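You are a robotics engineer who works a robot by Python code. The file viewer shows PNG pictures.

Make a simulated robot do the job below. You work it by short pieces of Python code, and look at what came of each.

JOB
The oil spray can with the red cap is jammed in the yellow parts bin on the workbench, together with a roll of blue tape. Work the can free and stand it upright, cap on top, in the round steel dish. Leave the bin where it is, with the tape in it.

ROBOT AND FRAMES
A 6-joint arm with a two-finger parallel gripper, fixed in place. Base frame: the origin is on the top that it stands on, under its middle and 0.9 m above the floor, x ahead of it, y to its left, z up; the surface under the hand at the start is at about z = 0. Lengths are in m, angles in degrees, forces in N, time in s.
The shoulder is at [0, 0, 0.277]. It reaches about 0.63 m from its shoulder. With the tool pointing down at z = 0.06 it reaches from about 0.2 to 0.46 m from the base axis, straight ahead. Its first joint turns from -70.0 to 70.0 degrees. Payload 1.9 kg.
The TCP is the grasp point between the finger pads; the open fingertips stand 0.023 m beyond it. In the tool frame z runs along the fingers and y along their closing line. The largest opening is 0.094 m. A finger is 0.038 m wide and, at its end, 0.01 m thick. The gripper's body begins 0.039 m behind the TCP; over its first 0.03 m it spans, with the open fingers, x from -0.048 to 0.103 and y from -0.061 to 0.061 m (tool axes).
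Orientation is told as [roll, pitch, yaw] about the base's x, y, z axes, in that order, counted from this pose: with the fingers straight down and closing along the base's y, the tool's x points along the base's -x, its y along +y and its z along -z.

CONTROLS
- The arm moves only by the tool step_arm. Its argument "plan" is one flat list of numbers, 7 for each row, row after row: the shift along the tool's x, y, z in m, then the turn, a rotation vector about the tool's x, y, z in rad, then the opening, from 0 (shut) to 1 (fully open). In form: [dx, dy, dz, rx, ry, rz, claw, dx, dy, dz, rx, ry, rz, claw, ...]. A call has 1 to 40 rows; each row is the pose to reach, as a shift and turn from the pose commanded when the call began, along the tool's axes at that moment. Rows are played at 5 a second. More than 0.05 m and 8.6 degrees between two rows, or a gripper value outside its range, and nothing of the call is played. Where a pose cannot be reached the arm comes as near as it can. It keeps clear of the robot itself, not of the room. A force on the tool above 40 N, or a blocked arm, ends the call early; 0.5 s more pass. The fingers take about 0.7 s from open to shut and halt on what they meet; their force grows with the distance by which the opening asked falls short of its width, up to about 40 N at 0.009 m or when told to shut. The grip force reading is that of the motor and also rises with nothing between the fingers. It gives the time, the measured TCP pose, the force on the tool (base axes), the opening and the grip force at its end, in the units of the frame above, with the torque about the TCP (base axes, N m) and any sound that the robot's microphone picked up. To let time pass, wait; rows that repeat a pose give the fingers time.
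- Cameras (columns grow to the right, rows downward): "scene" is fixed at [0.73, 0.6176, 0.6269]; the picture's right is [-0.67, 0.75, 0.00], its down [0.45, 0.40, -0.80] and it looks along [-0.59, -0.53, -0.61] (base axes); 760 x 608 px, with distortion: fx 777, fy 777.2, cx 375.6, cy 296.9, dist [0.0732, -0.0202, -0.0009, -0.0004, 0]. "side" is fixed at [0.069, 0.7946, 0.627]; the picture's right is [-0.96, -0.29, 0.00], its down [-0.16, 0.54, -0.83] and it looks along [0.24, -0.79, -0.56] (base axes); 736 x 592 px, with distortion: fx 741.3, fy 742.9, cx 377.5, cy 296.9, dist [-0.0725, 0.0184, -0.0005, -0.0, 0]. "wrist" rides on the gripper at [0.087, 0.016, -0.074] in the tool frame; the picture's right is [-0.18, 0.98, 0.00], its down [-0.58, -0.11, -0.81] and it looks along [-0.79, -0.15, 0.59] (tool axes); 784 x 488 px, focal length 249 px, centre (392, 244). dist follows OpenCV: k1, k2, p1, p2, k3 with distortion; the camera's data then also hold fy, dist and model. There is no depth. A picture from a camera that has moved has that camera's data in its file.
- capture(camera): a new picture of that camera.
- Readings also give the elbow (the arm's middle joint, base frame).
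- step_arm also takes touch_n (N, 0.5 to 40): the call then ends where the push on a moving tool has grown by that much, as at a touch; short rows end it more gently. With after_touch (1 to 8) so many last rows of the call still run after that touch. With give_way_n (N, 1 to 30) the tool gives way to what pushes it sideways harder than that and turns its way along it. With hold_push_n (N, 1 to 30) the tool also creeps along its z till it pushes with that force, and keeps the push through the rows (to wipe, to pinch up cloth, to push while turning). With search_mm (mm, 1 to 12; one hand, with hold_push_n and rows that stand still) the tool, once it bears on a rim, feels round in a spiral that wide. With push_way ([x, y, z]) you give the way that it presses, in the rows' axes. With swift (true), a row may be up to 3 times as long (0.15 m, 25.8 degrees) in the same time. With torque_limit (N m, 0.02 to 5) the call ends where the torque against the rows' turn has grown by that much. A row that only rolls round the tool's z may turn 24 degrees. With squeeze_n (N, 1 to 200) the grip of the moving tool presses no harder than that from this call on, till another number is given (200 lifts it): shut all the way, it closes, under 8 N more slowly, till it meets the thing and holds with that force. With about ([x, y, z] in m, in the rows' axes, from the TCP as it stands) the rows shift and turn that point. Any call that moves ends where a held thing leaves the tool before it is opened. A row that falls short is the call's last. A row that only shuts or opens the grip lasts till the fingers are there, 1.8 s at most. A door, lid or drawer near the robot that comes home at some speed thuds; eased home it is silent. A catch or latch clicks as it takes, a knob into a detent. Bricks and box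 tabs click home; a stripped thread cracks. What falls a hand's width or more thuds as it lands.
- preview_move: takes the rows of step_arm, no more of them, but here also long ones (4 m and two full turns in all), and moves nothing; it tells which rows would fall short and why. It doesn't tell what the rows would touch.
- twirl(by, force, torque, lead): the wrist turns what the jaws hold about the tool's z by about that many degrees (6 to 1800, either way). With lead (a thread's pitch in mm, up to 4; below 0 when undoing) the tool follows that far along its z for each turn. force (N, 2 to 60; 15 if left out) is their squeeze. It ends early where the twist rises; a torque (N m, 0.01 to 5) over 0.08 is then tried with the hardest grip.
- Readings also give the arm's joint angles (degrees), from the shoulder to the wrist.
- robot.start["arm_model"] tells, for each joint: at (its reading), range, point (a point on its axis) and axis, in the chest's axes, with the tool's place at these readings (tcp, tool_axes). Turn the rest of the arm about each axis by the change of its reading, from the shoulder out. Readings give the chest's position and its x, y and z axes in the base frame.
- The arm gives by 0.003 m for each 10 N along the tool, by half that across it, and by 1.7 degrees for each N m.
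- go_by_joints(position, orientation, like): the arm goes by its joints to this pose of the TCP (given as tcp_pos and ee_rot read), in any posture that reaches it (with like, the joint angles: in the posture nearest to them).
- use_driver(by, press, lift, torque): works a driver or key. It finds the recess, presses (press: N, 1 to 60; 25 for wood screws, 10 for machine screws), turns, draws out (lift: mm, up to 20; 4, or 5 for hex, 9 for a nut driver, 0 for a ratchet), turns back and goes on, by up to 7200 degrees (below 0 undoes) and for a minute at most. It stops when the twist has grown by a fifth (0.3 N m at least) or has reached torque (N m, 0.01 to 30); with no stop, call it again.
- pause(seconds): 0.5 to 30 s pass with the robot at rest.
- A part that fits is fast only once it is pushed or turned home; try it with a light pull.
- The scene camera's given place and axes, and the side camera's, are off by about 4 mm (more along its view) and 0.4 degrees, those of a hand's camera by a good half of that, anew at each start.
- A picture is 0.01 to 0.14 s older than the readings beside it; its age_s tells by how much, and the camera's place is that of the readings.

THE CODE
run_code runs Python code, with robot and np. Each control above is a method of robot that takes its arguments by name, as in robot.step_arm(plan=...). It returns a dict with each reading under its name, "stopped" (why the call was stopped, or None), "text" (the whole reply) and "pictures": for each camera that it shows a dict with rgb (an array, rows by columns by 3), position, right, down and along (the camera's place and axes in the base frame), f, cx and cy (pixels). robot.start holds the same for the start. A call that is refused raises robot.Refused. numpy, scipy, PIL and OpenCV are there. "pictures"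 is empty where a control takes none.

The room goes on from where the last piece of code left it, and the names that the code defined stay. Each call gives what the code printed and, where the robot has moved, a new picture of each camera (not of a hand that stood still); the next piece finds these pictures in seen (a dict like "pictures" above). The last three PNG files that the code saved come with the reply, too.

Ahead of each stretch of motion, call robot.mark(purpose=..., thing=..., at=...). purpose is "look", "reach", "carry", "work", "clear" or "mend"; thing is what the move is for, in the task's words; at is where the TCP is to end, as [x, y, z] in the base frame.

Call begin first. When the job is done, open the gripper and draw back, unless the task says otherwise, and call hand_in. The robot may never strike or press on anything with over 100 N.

Request:
begin()

```text
The code runs in /workdir/runs/start0.
t: 0.0
tcp_pos: [0.2628, 0.0873, 0.3666]
ee_rot: [0.1, 0.0, -0.1]
force: [-0.5, -0.3, -0.2]
torque: [-0.03, 0.03, 0.0]
width: 0.0939
grasp_force: 0.1
joint angles: [-18.4, 10.8, 0.0, 83.4, -32.3, 103.5, -14.0]
elbow: [0.0685, 0.0239, 0.525]
chest position: [-0.0007, -0.0003, 0.2768]
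chest axes: [[1.0, 0.0, 0.0], [0.0, 1.0, 0.0], [0.0, 0.0, 1.0]]
at 0 s; pictures: scene, wrist, side
```

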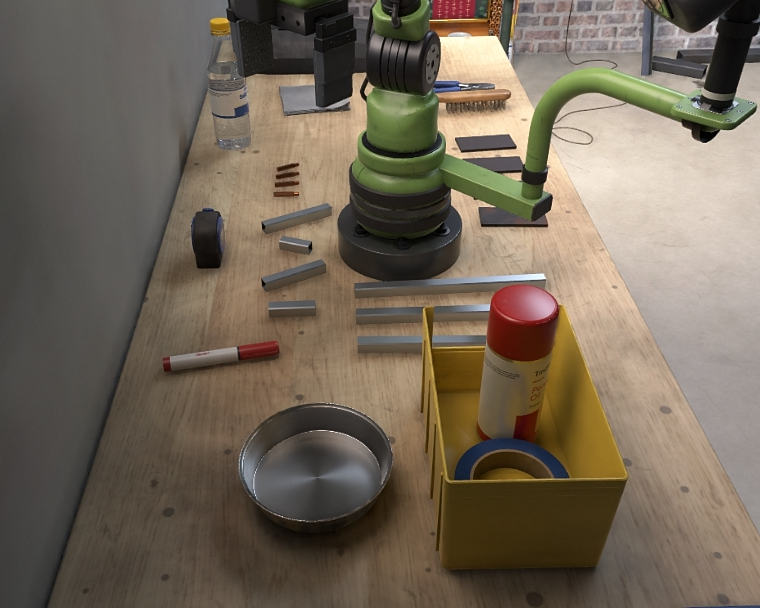

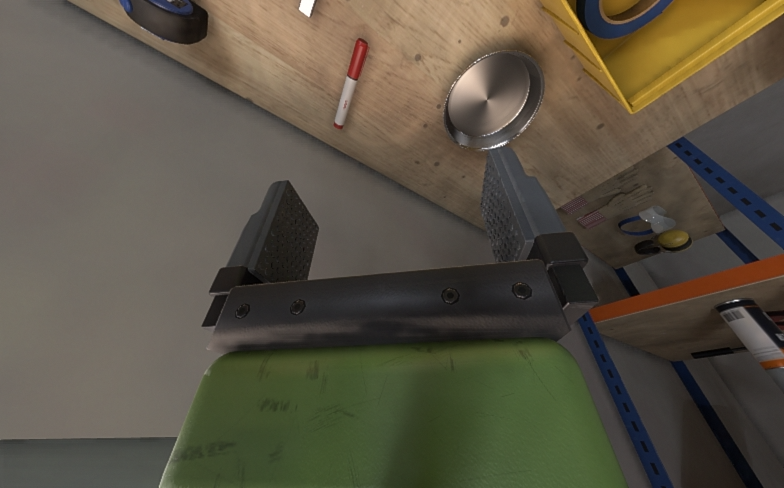

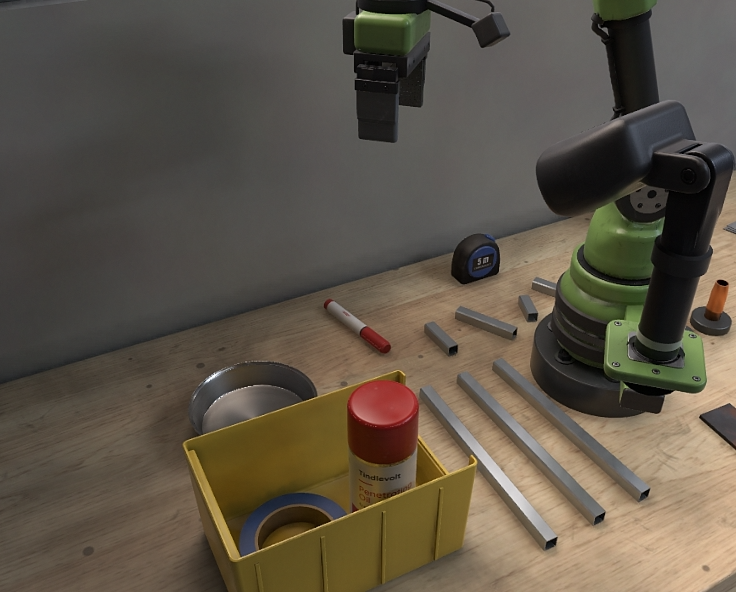

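```python
import numpy as np, cv2
from PIL import Image
S=robot.start
print(S.keys())
print(S['text'])
print(S['arm_model'])
for k,p in S['pictures'].items():
    print(k,{a:b for a,b in p.items() if a!='rgb'})
def crop(p,box,s,name):
    im=Image.fromarray(p['rgb']).crop(box)
    im=im.resize((im.width*s,im.height*s),Image.LANCZOS); im.save(name)
crop(S['pictures']['scene'],(400,260,660,590),4,'a.png')
crop(S['pictures']['side'],(160,340,500,592),4,'b.png')
```

```text
dict_keys(['stopped', 'text', 't', 'tcp_pos', 'ee_rot', 'force', 'torque', 'width', 'grasp_force', 'joint angles', 'elbow', 'chest position', 'chest axes', 'pictures', 'arm_model'])
t: 0.0
tcp_pos: [0.2628, 0.0873, 0.3666]
ee_rot: [0.1, 0.0, -0.1]
force: [-0.5, -0.3, -0.2]
torque: [-0.03, 0.03, 0.0]
width: 0.0939
grasp_force: 0.1
joint angles: [-18.4, 10.8, 0.0, 83.4, -32.3, 103.5, -14.0]
elbow: [0.0685, 0.0239, 0.525]
chest position: [-0.0007, -0.0003, 0.2768]
chest axes: [[1.0, 0.0, 0.0], [0.0, 1.0, 0.0], [0.0, 0.0, 1.0]]
{'at': [-18.35, 10.83, 0.0, 83.45, -32.28, 103.45, -13.98], 'range': [[-68.0, 68.0], [-84.0, 118.0], [0.0, 0.0], [2.0, 147.0], [-164.0, 164.0], [-164.0, 164.0], [-172.0, 172.0]], 'point': [[0.0, 0.0, -0.107], [0.0, 0.0, 0.0], [0.0138, 0.0046, 0.0759], [0.0686, 0.0228, 0.2485], [0.1317, 0.0437, 0.2679], [0.2619, 0.0869, 0.2576], [0.262, 0.087, 0.1976]], 'axis': [[0.0, 0.0, -1.0], [-0.3149, 0.9491, 0.0], [0.0, 0.0, 0.0], [-0.3149, 0.9491, 0.0], [0.9465, 0.314, -0.0746], [0.2101, 0.8411, -0.4985], [0.0006, 0.0019, -1.0]], 'slides': [False, False, False, False, False, False, False], 'tcp': [0.262, 0.0872, 0.0906], 'tool_axes': [[-1.0, 0.0007, -0.0006], [0.0007, 1.0, 0.0019], [0.0006, 0.0019, -1.0]]}
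scene {'position': array([0.73  , 0.6176, 0.6269]), 'right': array([-0.6662,  0.7458,  0.    ]), 'down': array([ 0.4525,  0.4041, -0.795 ]), 'along': array([-0.5929, -0.5296, -0.6067]), 'f': 777.0, 'cx': 375.6, 'cy': 296.9, 'fy': 777.2, 'dist': array([ 0.0732, -0.0202, -0.0009, -0.0004,  0.    ]), 'model': 'radial', 'age_s': 0.066}
wrist {'position': array([0.1753, 0.1035, 0.4409]), 'right': array([0.1864, 0.9825, 0.0025]), 'down': array([ 0.581 , -0.1123,  0.806 ]), 'along': array([ 0.7923, -0.1489, -0.5918]), 'f': 249.2, 'cx': 392.0, 'cy': 244.0, 'age_s': 0.035}
side {'position': array([0.069 , 0.7946, 0.627 ]), 'right': array([-0.9583, -0.2859,  0.    ]), 'down': array([-0.1605,  0.538 , -0.8275]), 'along': array([ 0.2366, -0.793 , -0.5615]), 'f': 741.3, 'cx': 377.5, 'cy': 296.9, 'fy': 742.9, 'dist': array([-0.0725,  0.0184, -0.0005, -0.    ,  0.    ]), 'model': 'radial', 'age_s': 0.05}
at 0 s; pictures: a.png, b.png
```

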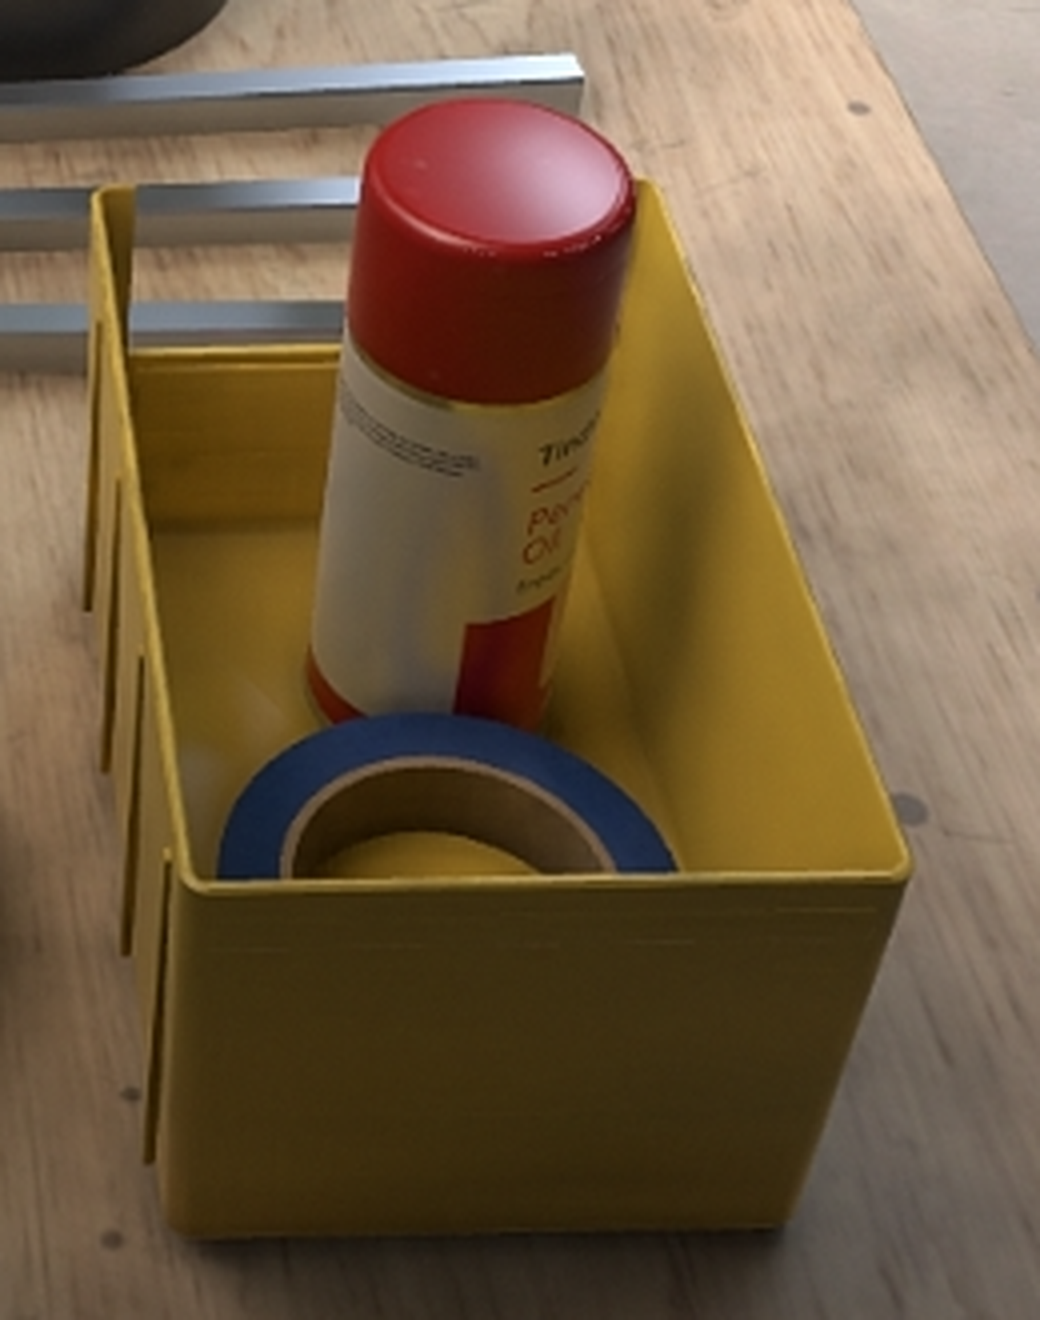

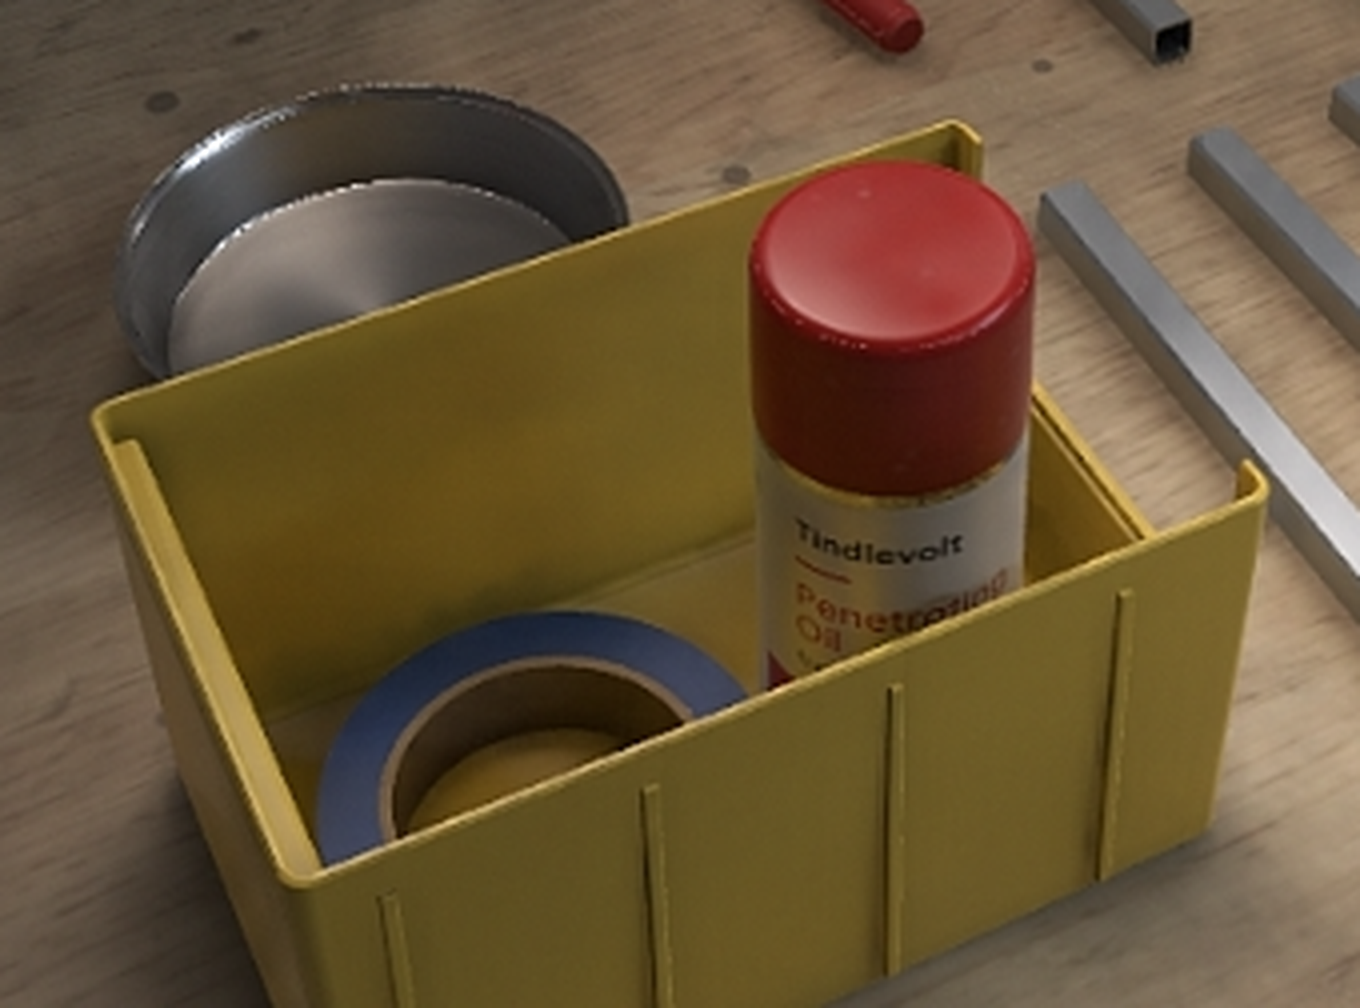

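```python
from scipy.optimize import least_squares
from scipy.spatial.transform import Rotation as Rot
P=S['pictures']
def Kd(p):
    K=np.array([[p['f'],0,p['cx']],[0,p.get('fy',p['f']),p['cy']],[0,0,1.]])
    return K,np.array(p.get('dist',np.zeros(5)),float)
def Rm(p): return np.array([p['right'],p['down'],p['along']],float)
def ray(p,uv):
    K,d=Kd(p)
    n=cv2.undistortPoints(np.array([[uv]],float),K,d)[0,0]
    v=Rm(p).T@np.array([n[0],n[1],1]); return np.array(p['position']),v/np.linalg.norm(v)
def proj(p,X):
    K,d=Kd(p); X=np.atleast_2d(X).astype(float)
    Xc=(X-np.array(p['position']))@Rm(p).T
    return cv2.projectPoints(Xc,np.zeros(3),np.zeros(3),K,d)[0][:,0]
def tri(obs):
    A=np.zeros((3,3));b=np.zeros(3)
    for p,uv in obs:
        o,v=ray(p,uv);M=np.eye(3)-np.outer(v,v);A+=M;b+=M@o
    X=np.linalg.solve(A,b)
    return X,[np.round(proj(p,X)[0]-uv,1) for p,uv in obs]
def onz(p,uv,z):
    o,v=ray(p,uv);return o+v*(z-o[2])/v[2]
sc,sd,wr=P['scene'],P['side'],P['wrist']
A=lambda x,y:(400+x/4-.5,260+y/4-.5)
B=lambda x,y:(160+x/4-.5,340+y/4-.5)
np.set_printoptions(precision=4,suppress=True)
print('cap top',tri([(sc,A(500,172)),(sd,B(892,252))]))
print('bin back-dishside',tri([(sc,A(188,888)),(sd,B(98,410))]))
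print('bin back-far',tri([(sc,A(905,880)),(sd,B(292,884))]))
print('bin front-dishside',tri([(sc,A(97,188)),(sd,B(962,122))]))
print('bin front-far',tri([(sc,A(655,183)),(sd,B(1266,492))]))
print('bin bottom',onz(sc,A(170,1235),0),onz(sc,A(790,1228),0),onz(sd,B(1210,835),0))
print('dish centre',tri([(sc,(318,478)),(sd,B(370,312)),(wr,(487,100))]))
print(onz(sc,(318,478),0.002),onz(wr,(487,100),0.002))
crop(sc,(220,380,420,550),5,'a.png')
crop(wr,(420,0,784,200),4,'b.png')
crop(sc,(200,0,760,300),3,'c.png')
```

```text
cap top (array([0.2045, 0.3328, 0.1828]), [array([-2.4, -5.4]), array([-2.5,  5.9])])
bin back-dishside (array([0.3832, 0.3811, 0.128 ]), [array([-3.7, -7.2]), array([-3.5,  6. ])])
bin back-far (array([0.284 , 0.4862, 0.1273]), [array([-5. , -7.5]), array([-4.7,  7.7])])
bin front-dishside (array([0.2172, 0.2242, 0.1294]), [array([-2.1, -5.3]), array([-2.2,  5.4])])
bin front-far (array([0.1184, 0.3307, 0.1297]), [array([-2.8, -6. ]), array([-3. ,  7.1])])
bin bottom [0.3799 0.3856 0.    ] [0.2841 0.4884 0.    ] [0.1221 0.3177 0.    ]
dish centre (array([0.3906, 0.2261, 0.014 ]), [array([-8.2, -5.7]), array([2. , 6.6]), array([3.2, 0.8])])
[0.3836 0.23   0.002 ] [0.3945 0.2242 0.002 ]
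at 0 s; pictures: a.png, b.png, c.png
```

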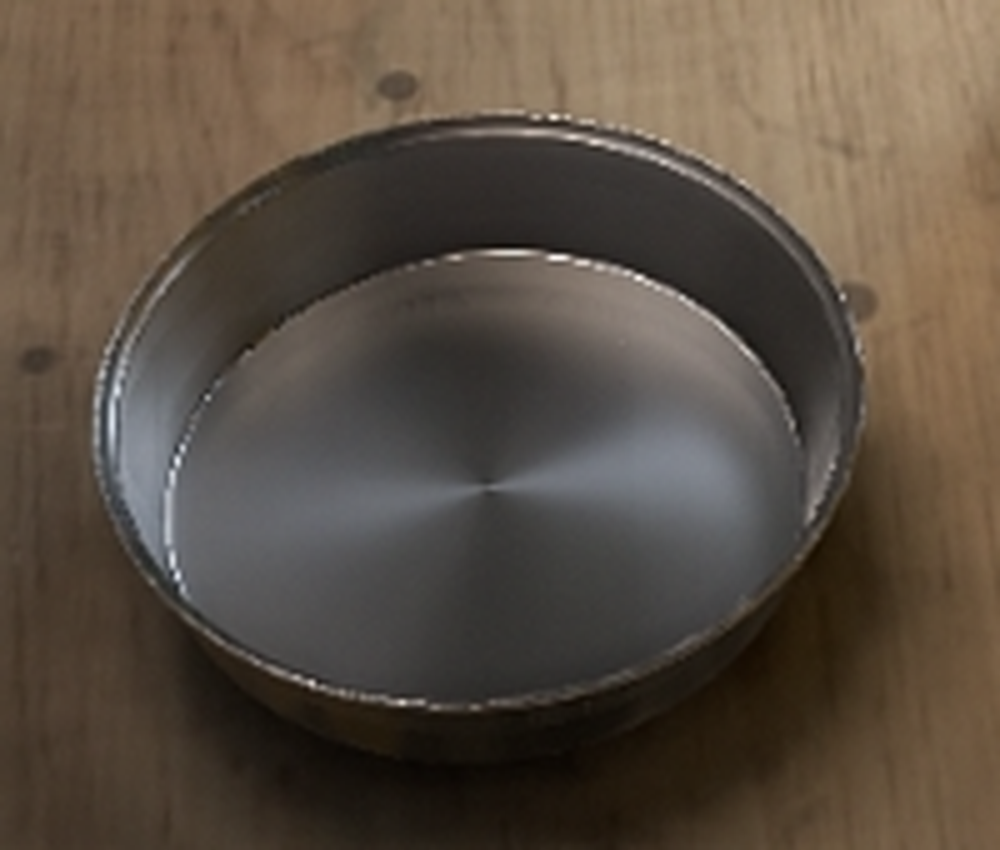

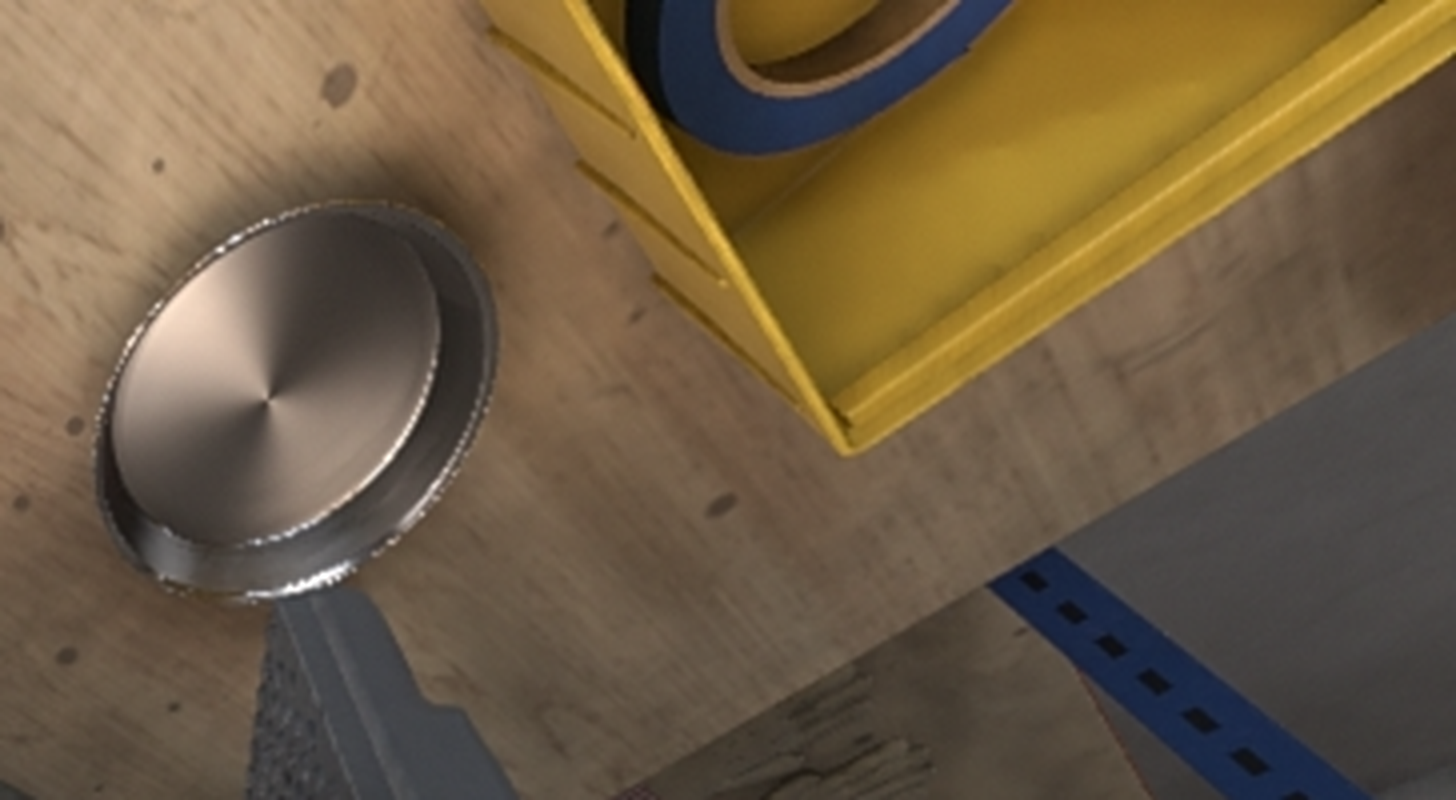

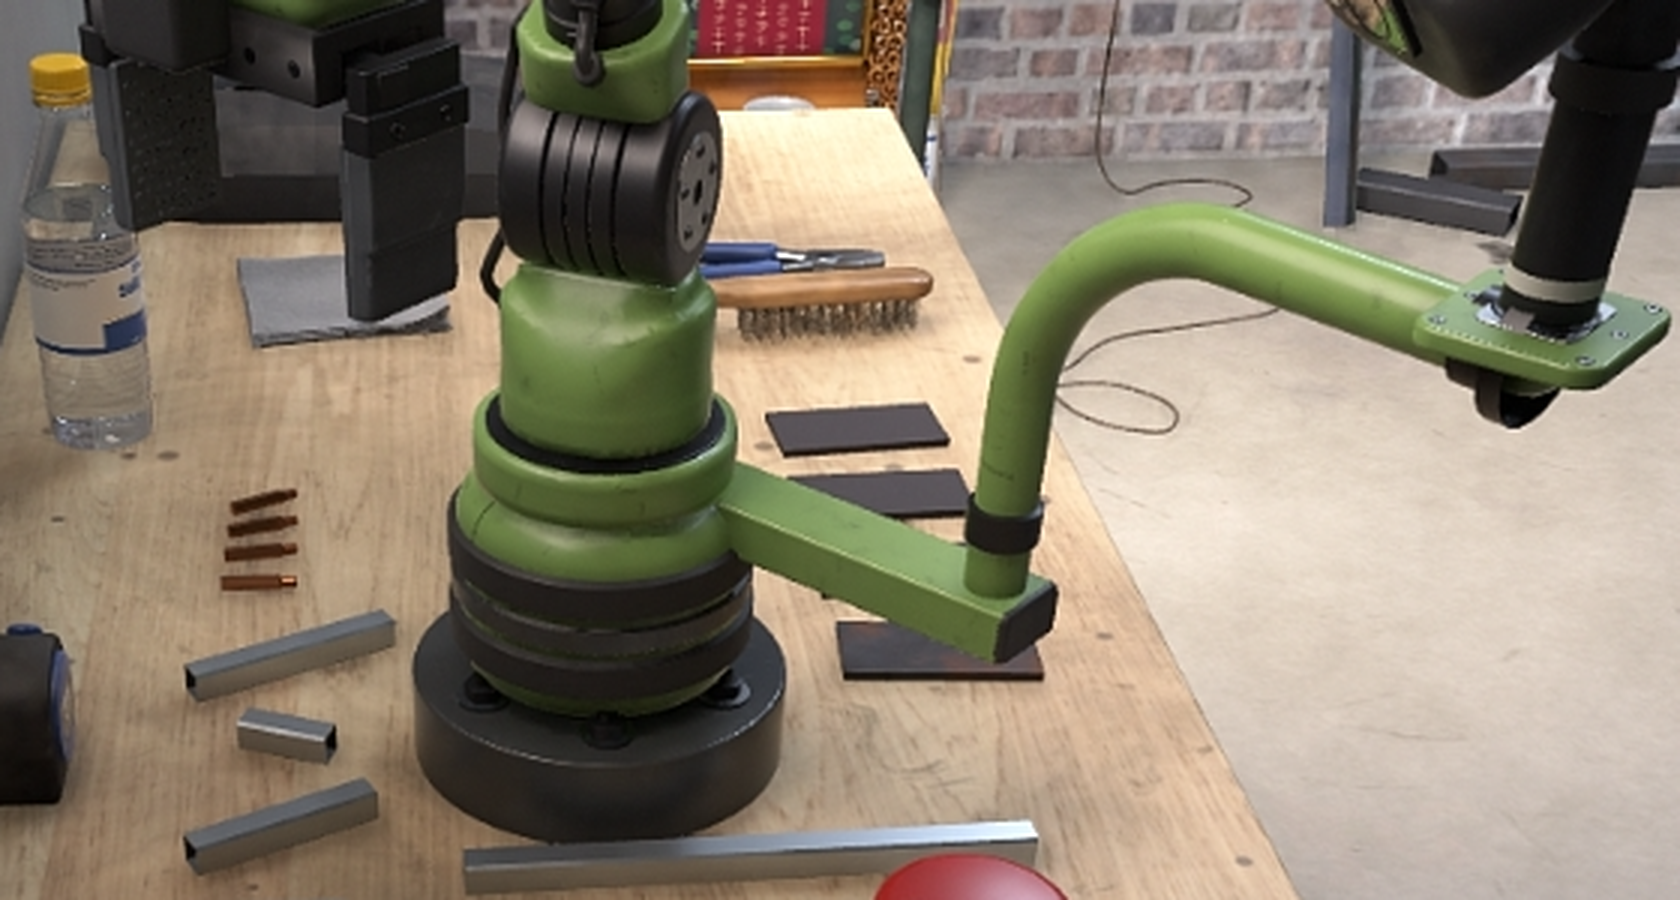

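```python
def over(p,box,s,name,pts=[],lines=[],gain=1.0):
    im=Image.fromarray(np.clip((p['rgb']/255.)**(1/gain)*255,0,255).astype(np.uint8)).crop(box)
    im=np.array(im.resize((im.width*s,im.height*s),Image.LANCZOS))
    f=lambda uv:((uv+.5-np.array(box[:2]))*s-.5)
    for X in pts:
        u=f(proj(p,X)[0]); cv2.circle(im,(int(round(u[0])),int(round(u[1]))),3,(0,255,255),-1)
    for L in lines:
        u=np.round(f(proj(p,np.array(L)))).astype(np.int32); cv2.polylines(im,[u],False,(0,255,255),1,cv2.LINE_AA)
    Image.fromarray(im).save(name)
def circ(c,r,n=72):
    a=np.linspace(0,2*np.pi,n+1);return np.c_[c[0]+r*np.cos(a),c[1]+r*np.sin(a),np.full(n+1,c[2])]
t=np.array(S['tcp_pos'])
tips=[t+[sx*.019,sy*w,-.023] for sx in(-1,1) for sy in(-1,1) for w in (.047,.057)]
over(sc,(215,0,375,130),7,'a.png',tips,gain=1.8)
over(sd,(330,20,520,160),7,'b.png',tips,gain=1.8)
over(wr,(200,120,620,320),3,'c.png',tips,gain=1.5)
```

```text
at 0 s; pictures: a.png, b.png, c.png
```

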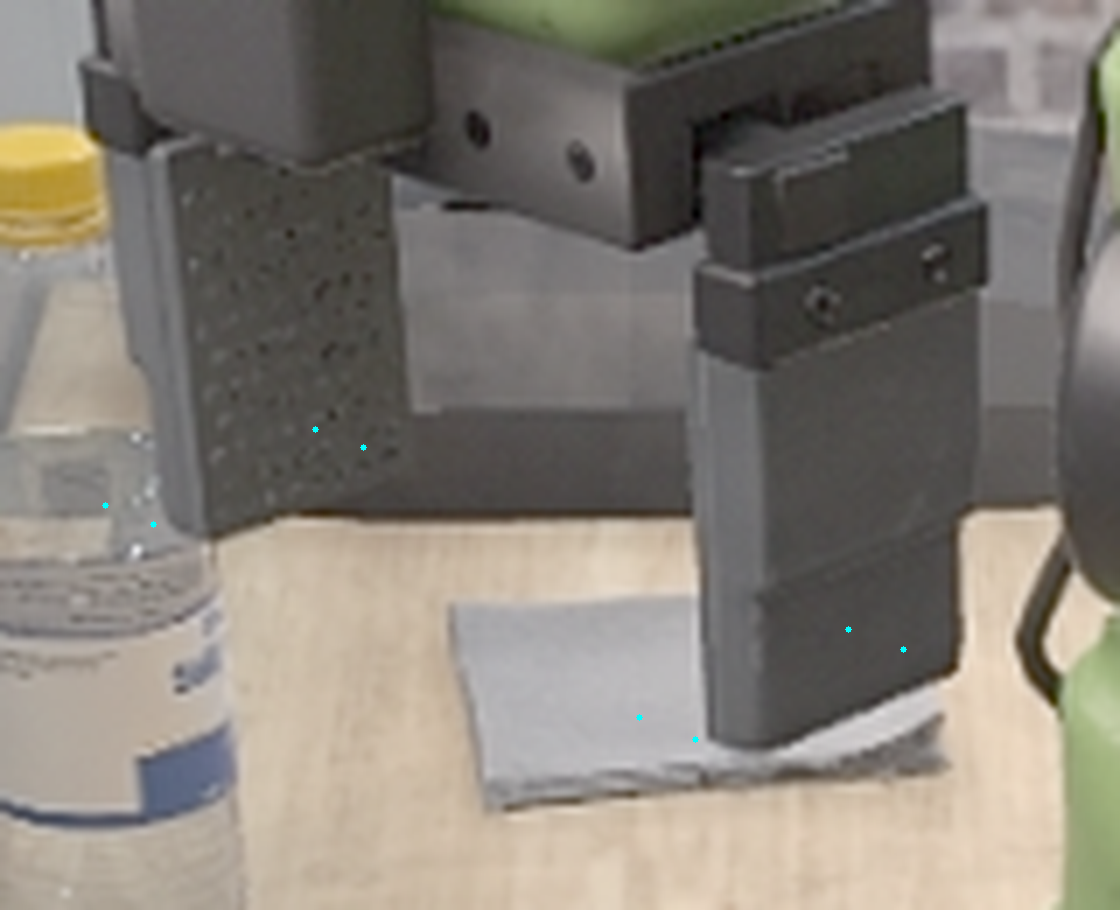

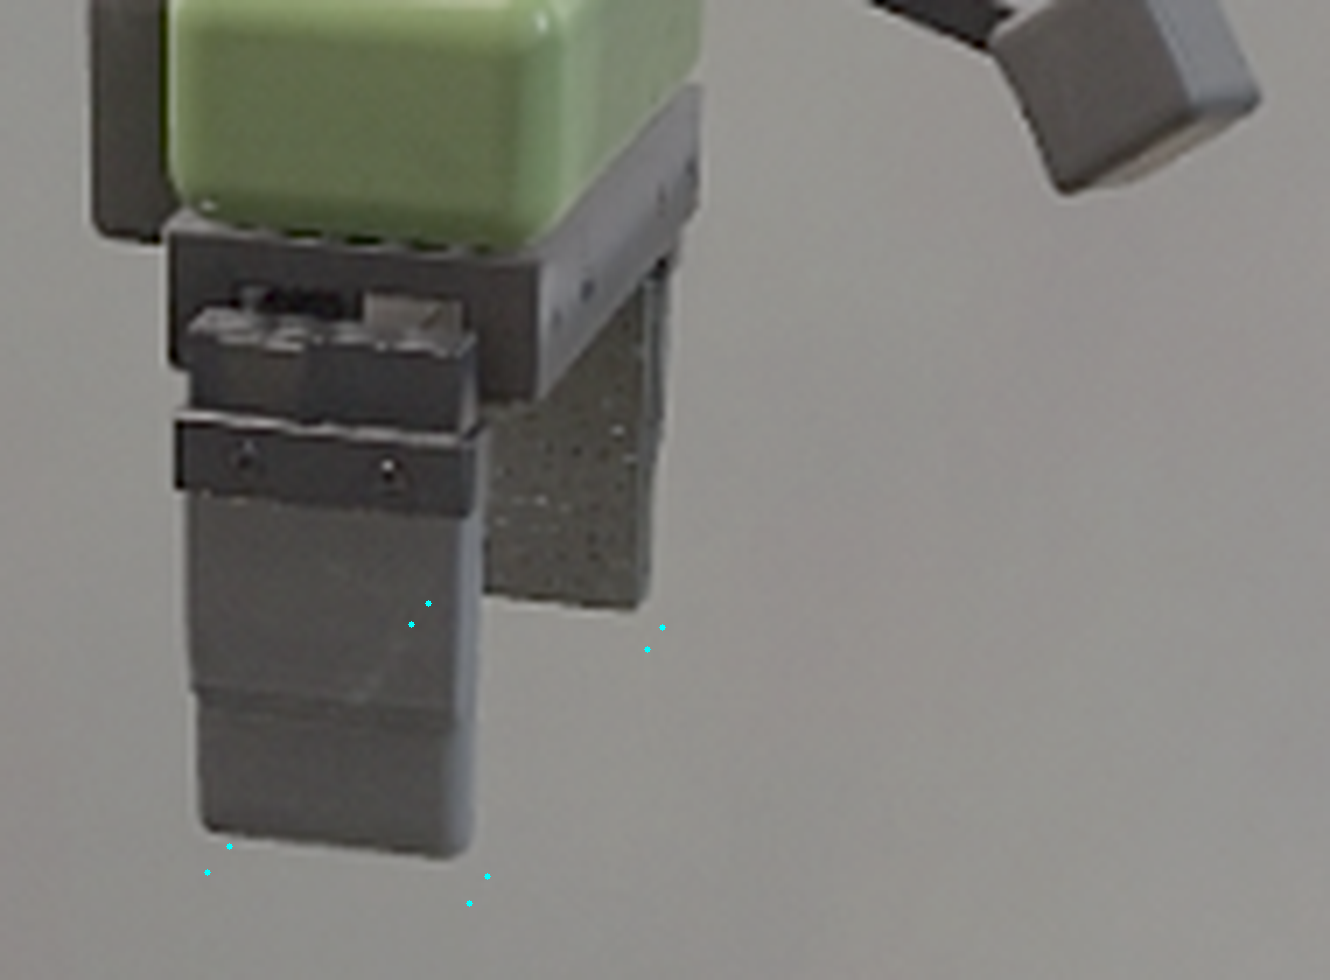

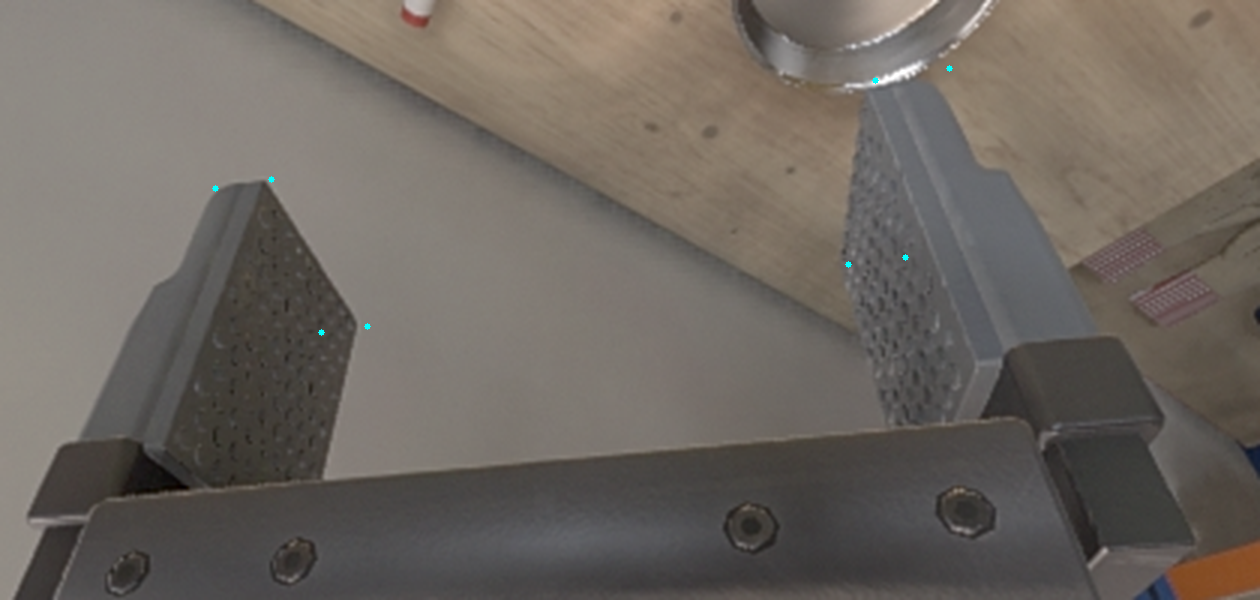

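```python
over(sc,(150,180,570,400),4,'d.png',lines=[circ((0,0,0),.085)])
over(sd,(310,260,680,570),4,'e.png',lines=[circ((0,0,0),.085)])
over(wr,(270,0,560,180),5,'f.png')
```

```text
at 0 s; pictures: d.png, e.png, f.png
```

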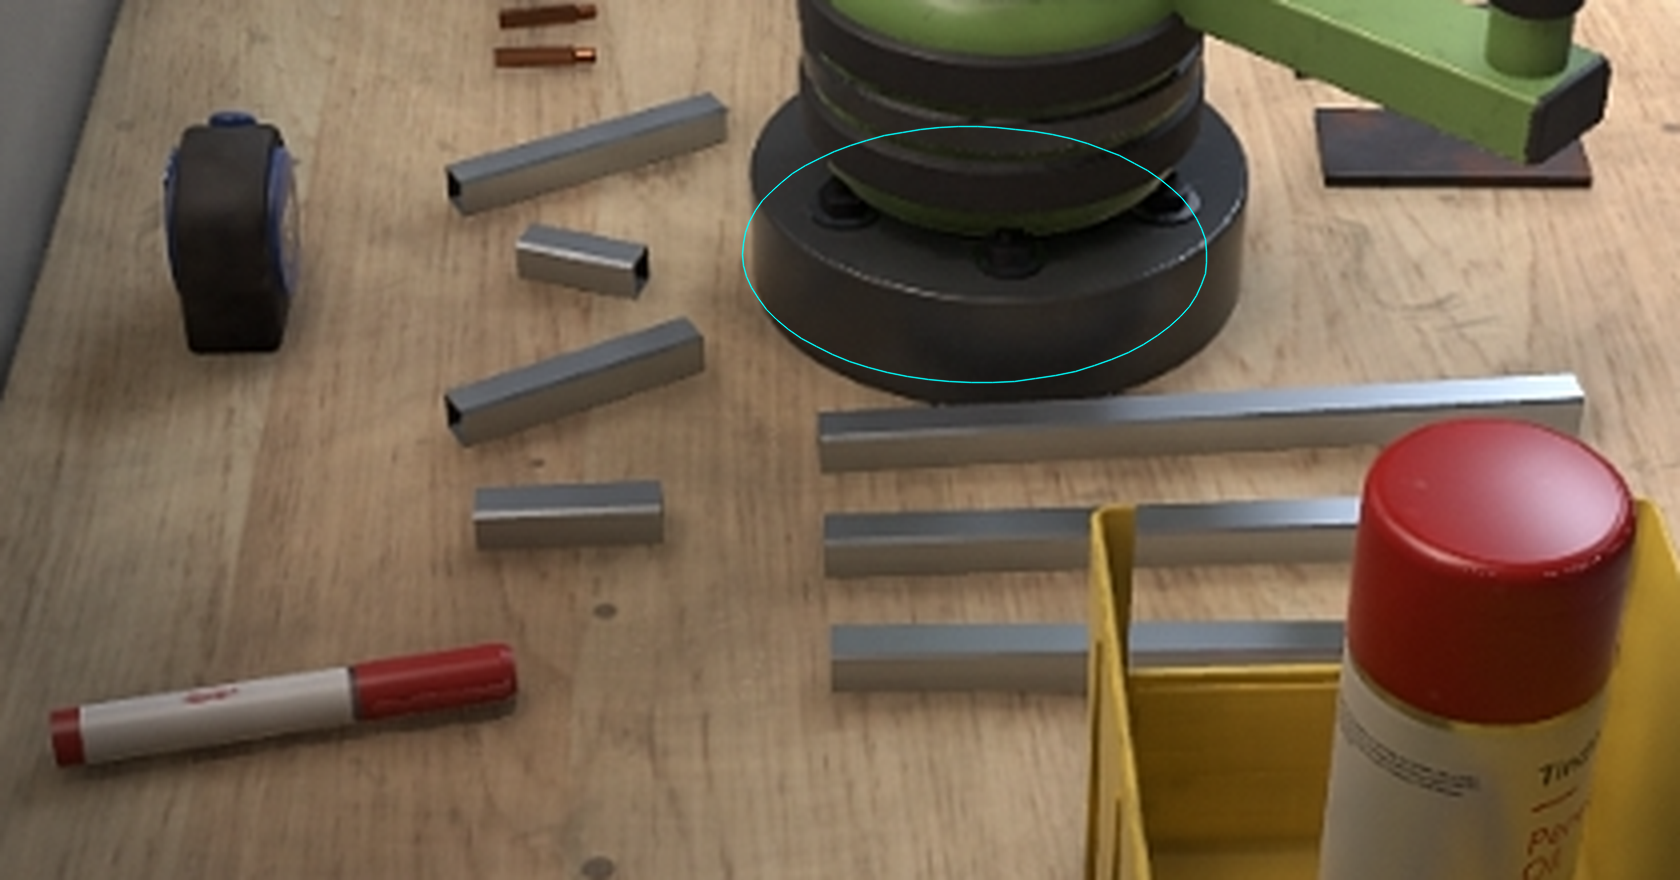

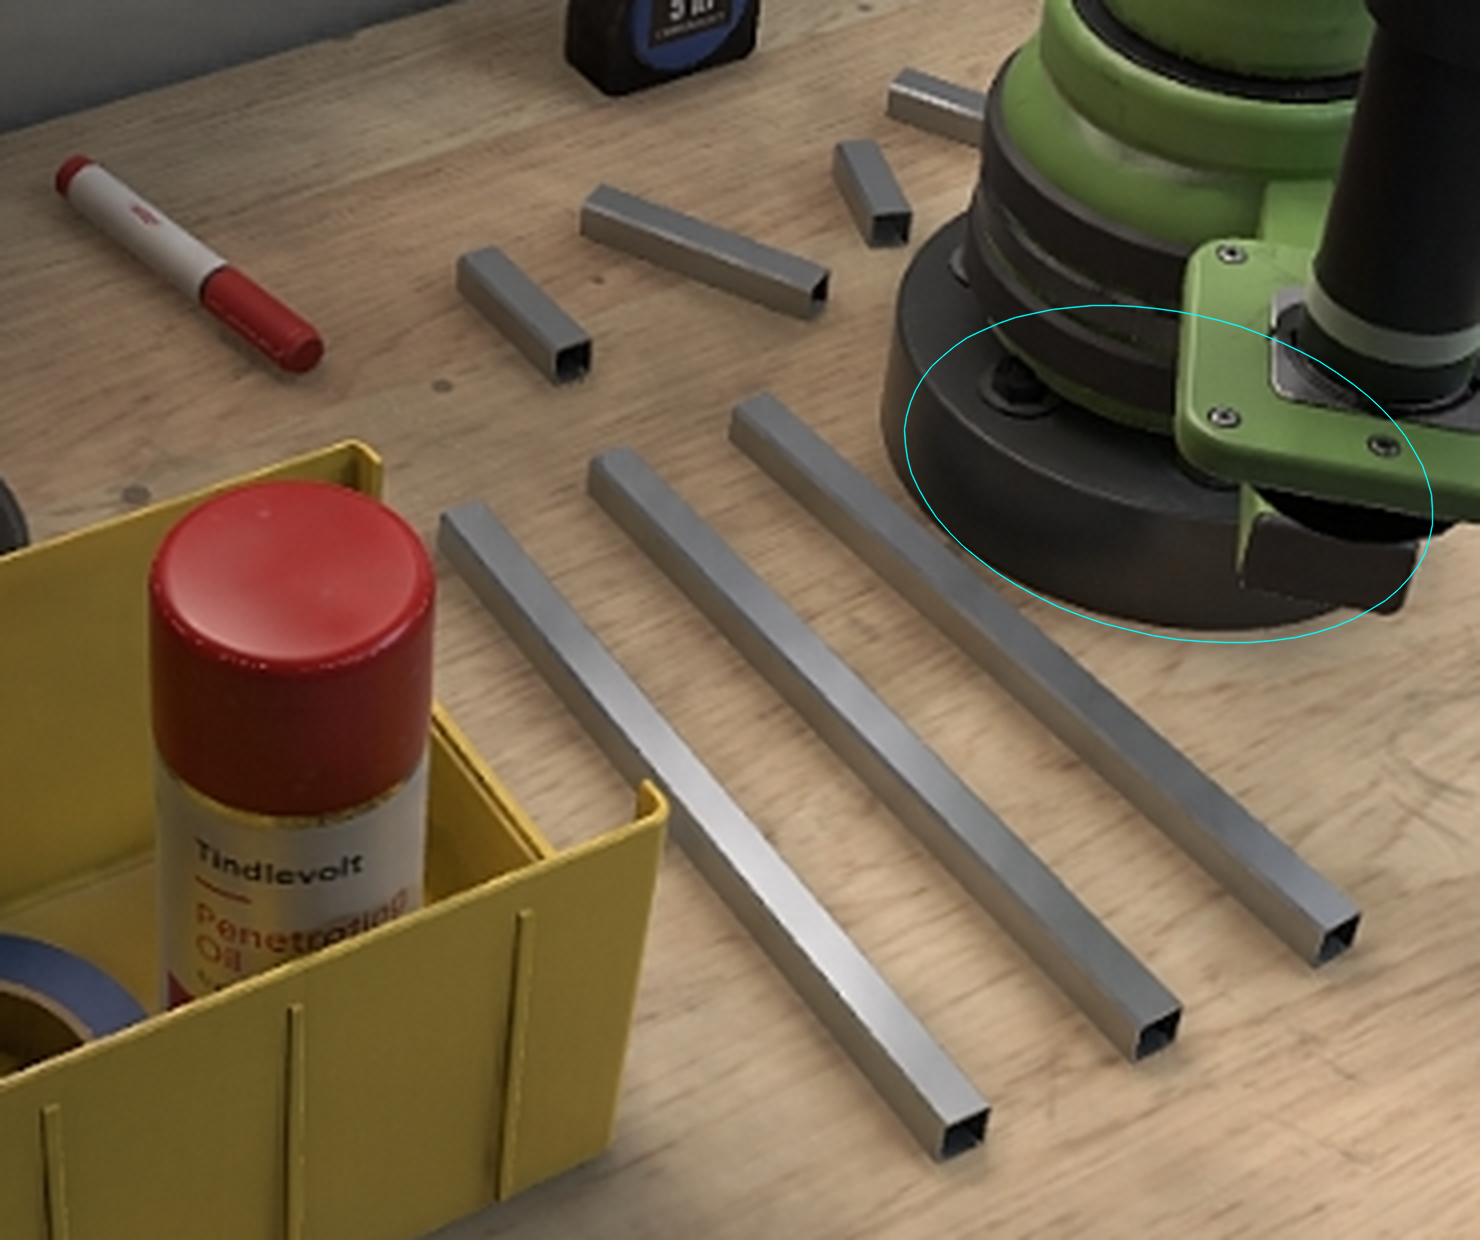

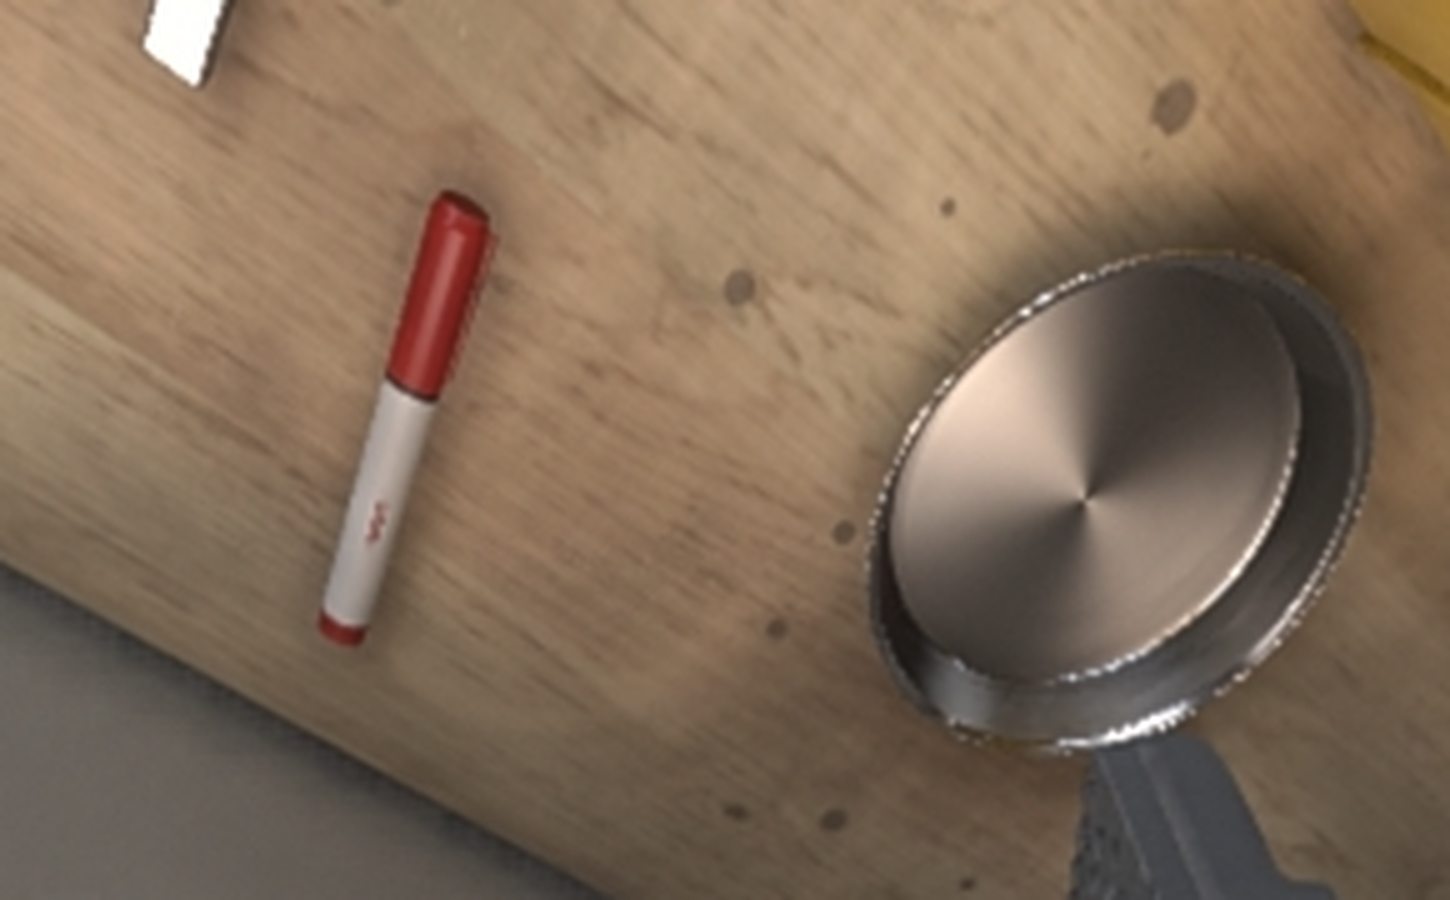

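```python
mk=lambda x0,y0,s:(lambda x,y:np.array((x0+(x+.5)/s-.5,y0+(y+.5)/s-.5)))
Fa,Fb,Fc=mk(215,0,7),mk(330,20,7),mk(200,120,3)
D,E,F,G,H=mk(150,180,4),mk(310,260,4),mk(270,0,5),mk(220,380,5),mk(420,0,4)
A,B=mk(400,260,4),mk(160,340,4)
print(onz(sc,G(37,360),0),onz(sd,B(161,101),0),onz(sd,B(246,37),0),onz(wr,F(843,532),0),onz(wr,F(777,628),0),onz(wr,F(833,820),0),onz(wr,F(736,812),0),onz(wr,F(1173,105),0),onz(sc,G(855,302),0))
def adj(p,x):
    q=dict(p);R=Rot.from_rotvec(x[3:]).as_matrix()
    q['position']=np.array(p['position'])+x[:3]
    for k in('right','down','along'):q[k]=R@np.array(p[k])
    return q
T=lambda sx,y:t+[sx*.019,y,-.023]
known=[(0,T(1,-.047),Fa(207,541)),(0,T(1,.047),Fa(706,738)),(0,T(1,.057),Fa(760,757)),(0,T(-1,.057),Fa(962,670)),
(1,T(1,.057),Fb(198,832)),(1,T(-1,.057),Fb(457,862)),(1,T(-1,-.047),Fb(637,610)),
(2,T(-1,-.047),Fc(266,181)),(2,T(1,-.047),Fc(358,324)),(2,T(-1,.047),Fc(866,88)),(2,T(1,.047),Fc(842,265))]
free={'k1':([(0,D(604,610)),(1,E(442,386))],0),
'k2':([(0,D(597,868)),(1,E(135,494)),(2,F(739,287))],0),
'k3':([(0,D(537,463)),(1,E(598,280))],0),
'k4':([(0,G(37,360)),(2,F(777,628))],0),
'k5':([(1,B(161,101)),(2,F(833,820))],0),
'k6':([(1,B(246,37)),(2,F(736,812))],0),
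'k7':([(0,G(855,302)),(2,F(1173,105))],0),
'dish':([(0,G(488,487)),(2,F(1086,501))],None),
'logo':([(0,D(211,695)),(1,E(145,214)),(2,F(377,522))],None),
'b1':([(0,A(188,888)),(1,B(98,410)),(2,H(848,452))],None),
'b2':([(0,A(905,880)),(1,B(292,884))],None),
'b3':([(0,A(97,188)),(1,B(962,122))],None),
'b4':([(0,A(655,183)),(1,B(1266,492))],None),
't1':([(0,D(1584,398)),(1,E(1319,933))],None),
't2':([(0,D(820,436)),(1,E(732,406))],None),
't3':([(0,D(833,655)),(1,E(441,515))],None),
't4':([(0,D(663,506)),(1,E(556,349))],None),
}
basepts=[(0,1,D(752,170)),(0,1,D(1248,180)),(0,1,D(1000,302)),(0,1,D(850,274)),(0,1,D(1180,263)),(0,0,D(850,372)),(0,0,D(1150,377)),(0,0,D(1220,318)),(0,0,D(785,325)),
(1,0,E(890,455)),(1,0,E(1000,568)),(1,0,E(1200,628)),(1,0,E(1100,612)),(1,1,E(897,310)),(1,1,E(1000,448)),(1,1,E(1100,492))]
cams0=[sc,sd,wr];names=list(free)
X0=np.array([tri([(cams0[c],uv) for c,uv in free[n][0]])[0] for n in names])
def res(x,show=False):
    cams=[adj(cams0[i],x[6*i:6*i+6]) for i in range(3)]
    r=[]
    for i,s in enumerate((1,1,.55)):
        r+=list(x[6*i:6*i+3]/(.004*s))+list(x[6*i+3:6*i+6]/np.radians(.4*s))
    for c,X,uv in known:
        e=proj(cams[c],X)[0]-uv;r+=list(e/(1.0 if c<2 else 1.5))
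        if show:print('kn',c,e)
    Xs=x[20:].reshape(-1,3)
    for n,X in zip(names,Xs):
        es=[proj(cams[c],X)[0]-uv for c,uv in free[n][0]]
        for e in es:r+=list(e/.7)
        if free[n][1] is not None:r.append(X[2]/.0007)
        if show:print(n,X,np.round(es,1).tolist())
    for c,top,uv in basepts:
        e=np.linalg.norm(onz(cams[c],uv,x[19]*top)[:2])-x[18];r.append(e/.0015)
    return np.array(r)
x0=np.r_[np.zeros(18),.088,.04,X0.ravel()]
sol=least_squares(res,x0,x_scale=.01);res(sol.x,True);print(sol.x[:20],sol.cost)
SC,SD,WR=[adj(cams0[i],sol.x[6*i:6*i+6]) for i in range(3)]
xs=sol.x.copy()
print('cap',tri([(SC,A(500,172)),(SD,B(892,252))]))
```

```text
[0.4211 0.1324 0.    ] [0.514  0.1311 0.    ] [0.5023 0.0917 0.    ] [0.3899 0.1441 0.    ] [0.4193 0.1192 0.    ] [0.5056 0.1354 0.    ] [0.4942 0.0962 0.    ] [0.2946 0.2358 0.    ] [0.2948 0.2504 0.    ]
kn 0 [0.101  0.3552]
kn 0 [-0.8036  0.0359]
kn 0 [-0.4543  0.4955]
kn 0 [0.4748 0.0084]
kn 1 [-0.1908  0.0964]
kn 1 [0.1961 0.1502]
kn 1 [-0.3063  0.2486]
kn 2 [-0.1611 -0.2064]
kn 2 [1.097  1.0179]
kn 2 [-0.4052 -1.1915]
kn 2 [-0.8894  0.4543]
k1 [ 0.2328  0.037  -0.0002] [[0.2, -0.0], [-0.1, -0.3]]
k2 [ 0.3137  0.1187 -0.0001] [[0.2, -0.0], [-0.0, -0.1], [-0.1, 0.1]]
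k3 [ 0.1943 -0.0356 -0.0002] [[0.2, -0.3], [-0.3, -0.1]]
k4 [ 0.4201  0.1217 -0.0001] [[0.2, -0.1], [-0.1, 0.3]]
k5 [ 0.5067  0.1388 -0.0001] [[0.2, 0.0], [0.1, 0.3]]
k6 [ 0.4951  0.0995 -0.0001] [[0.1, -0.1], [0.2, 0.1]]
k7 [ 0.294   0.2386 -0.0001] [[-0.5, -0.1], [0.4, -0.2]]
dish [0.3883 0.224  0.0124] [[-0.2, -0.0], [0.2, -0.2]]
logo [ 0.3508 -0.0046  0.0172] [[0.2, -0.0], [-0.0, 0.2], [-0.2, 0.3]]
b1 [0.3828 0.3747 0.1224] [[0.0, -0.1], [-0.3, -0.1], [-0.1, -0.3]]
b2 [0.2828 0.4804 0.1215] [[-0.0, -0.0], [-0.0, 0.0]]
b3 [0.2153 0.2154 0.1225] [[0.0, 0.1], [0.0, -0.1]]
b4 [0.1155 0.3224 0.1227] [[-0.1, -0.3], [-0.1, 0.3]]
t1 [-0.0505  0.2142  0.0145] [[0.2, 0.4], [0.1, -0.3]]
t2 [0.1358 0.039  0.0149] [[0.1, 0.2], [0.1, -0.2]]
t3 [0.2139 0.1174 0.0149] [[0.0, 0.1], [0.0, -0.1]]
t4 [0.1968 0.0272 0.0154] [[-0.1, -0.2], [-0.1, 0.2]]
[ 0.0004 -0.0095 -0.0031 -0.002   0.0039  0.0018  0.0016  0.0028 -0.0027
  0.002   0.003  -0.0045 -0.0008  0.0008  0.0002  0.0015 -0.0017  0.0049
  0.088   0.0427] 14.858018087298776
cap (array([0.2031, 0.325 , 0.1766]), [array([0.3, 0.6]), array([ 0.3, -0.6])])
at 0 s; pictures: none, as the robot has not moved
```

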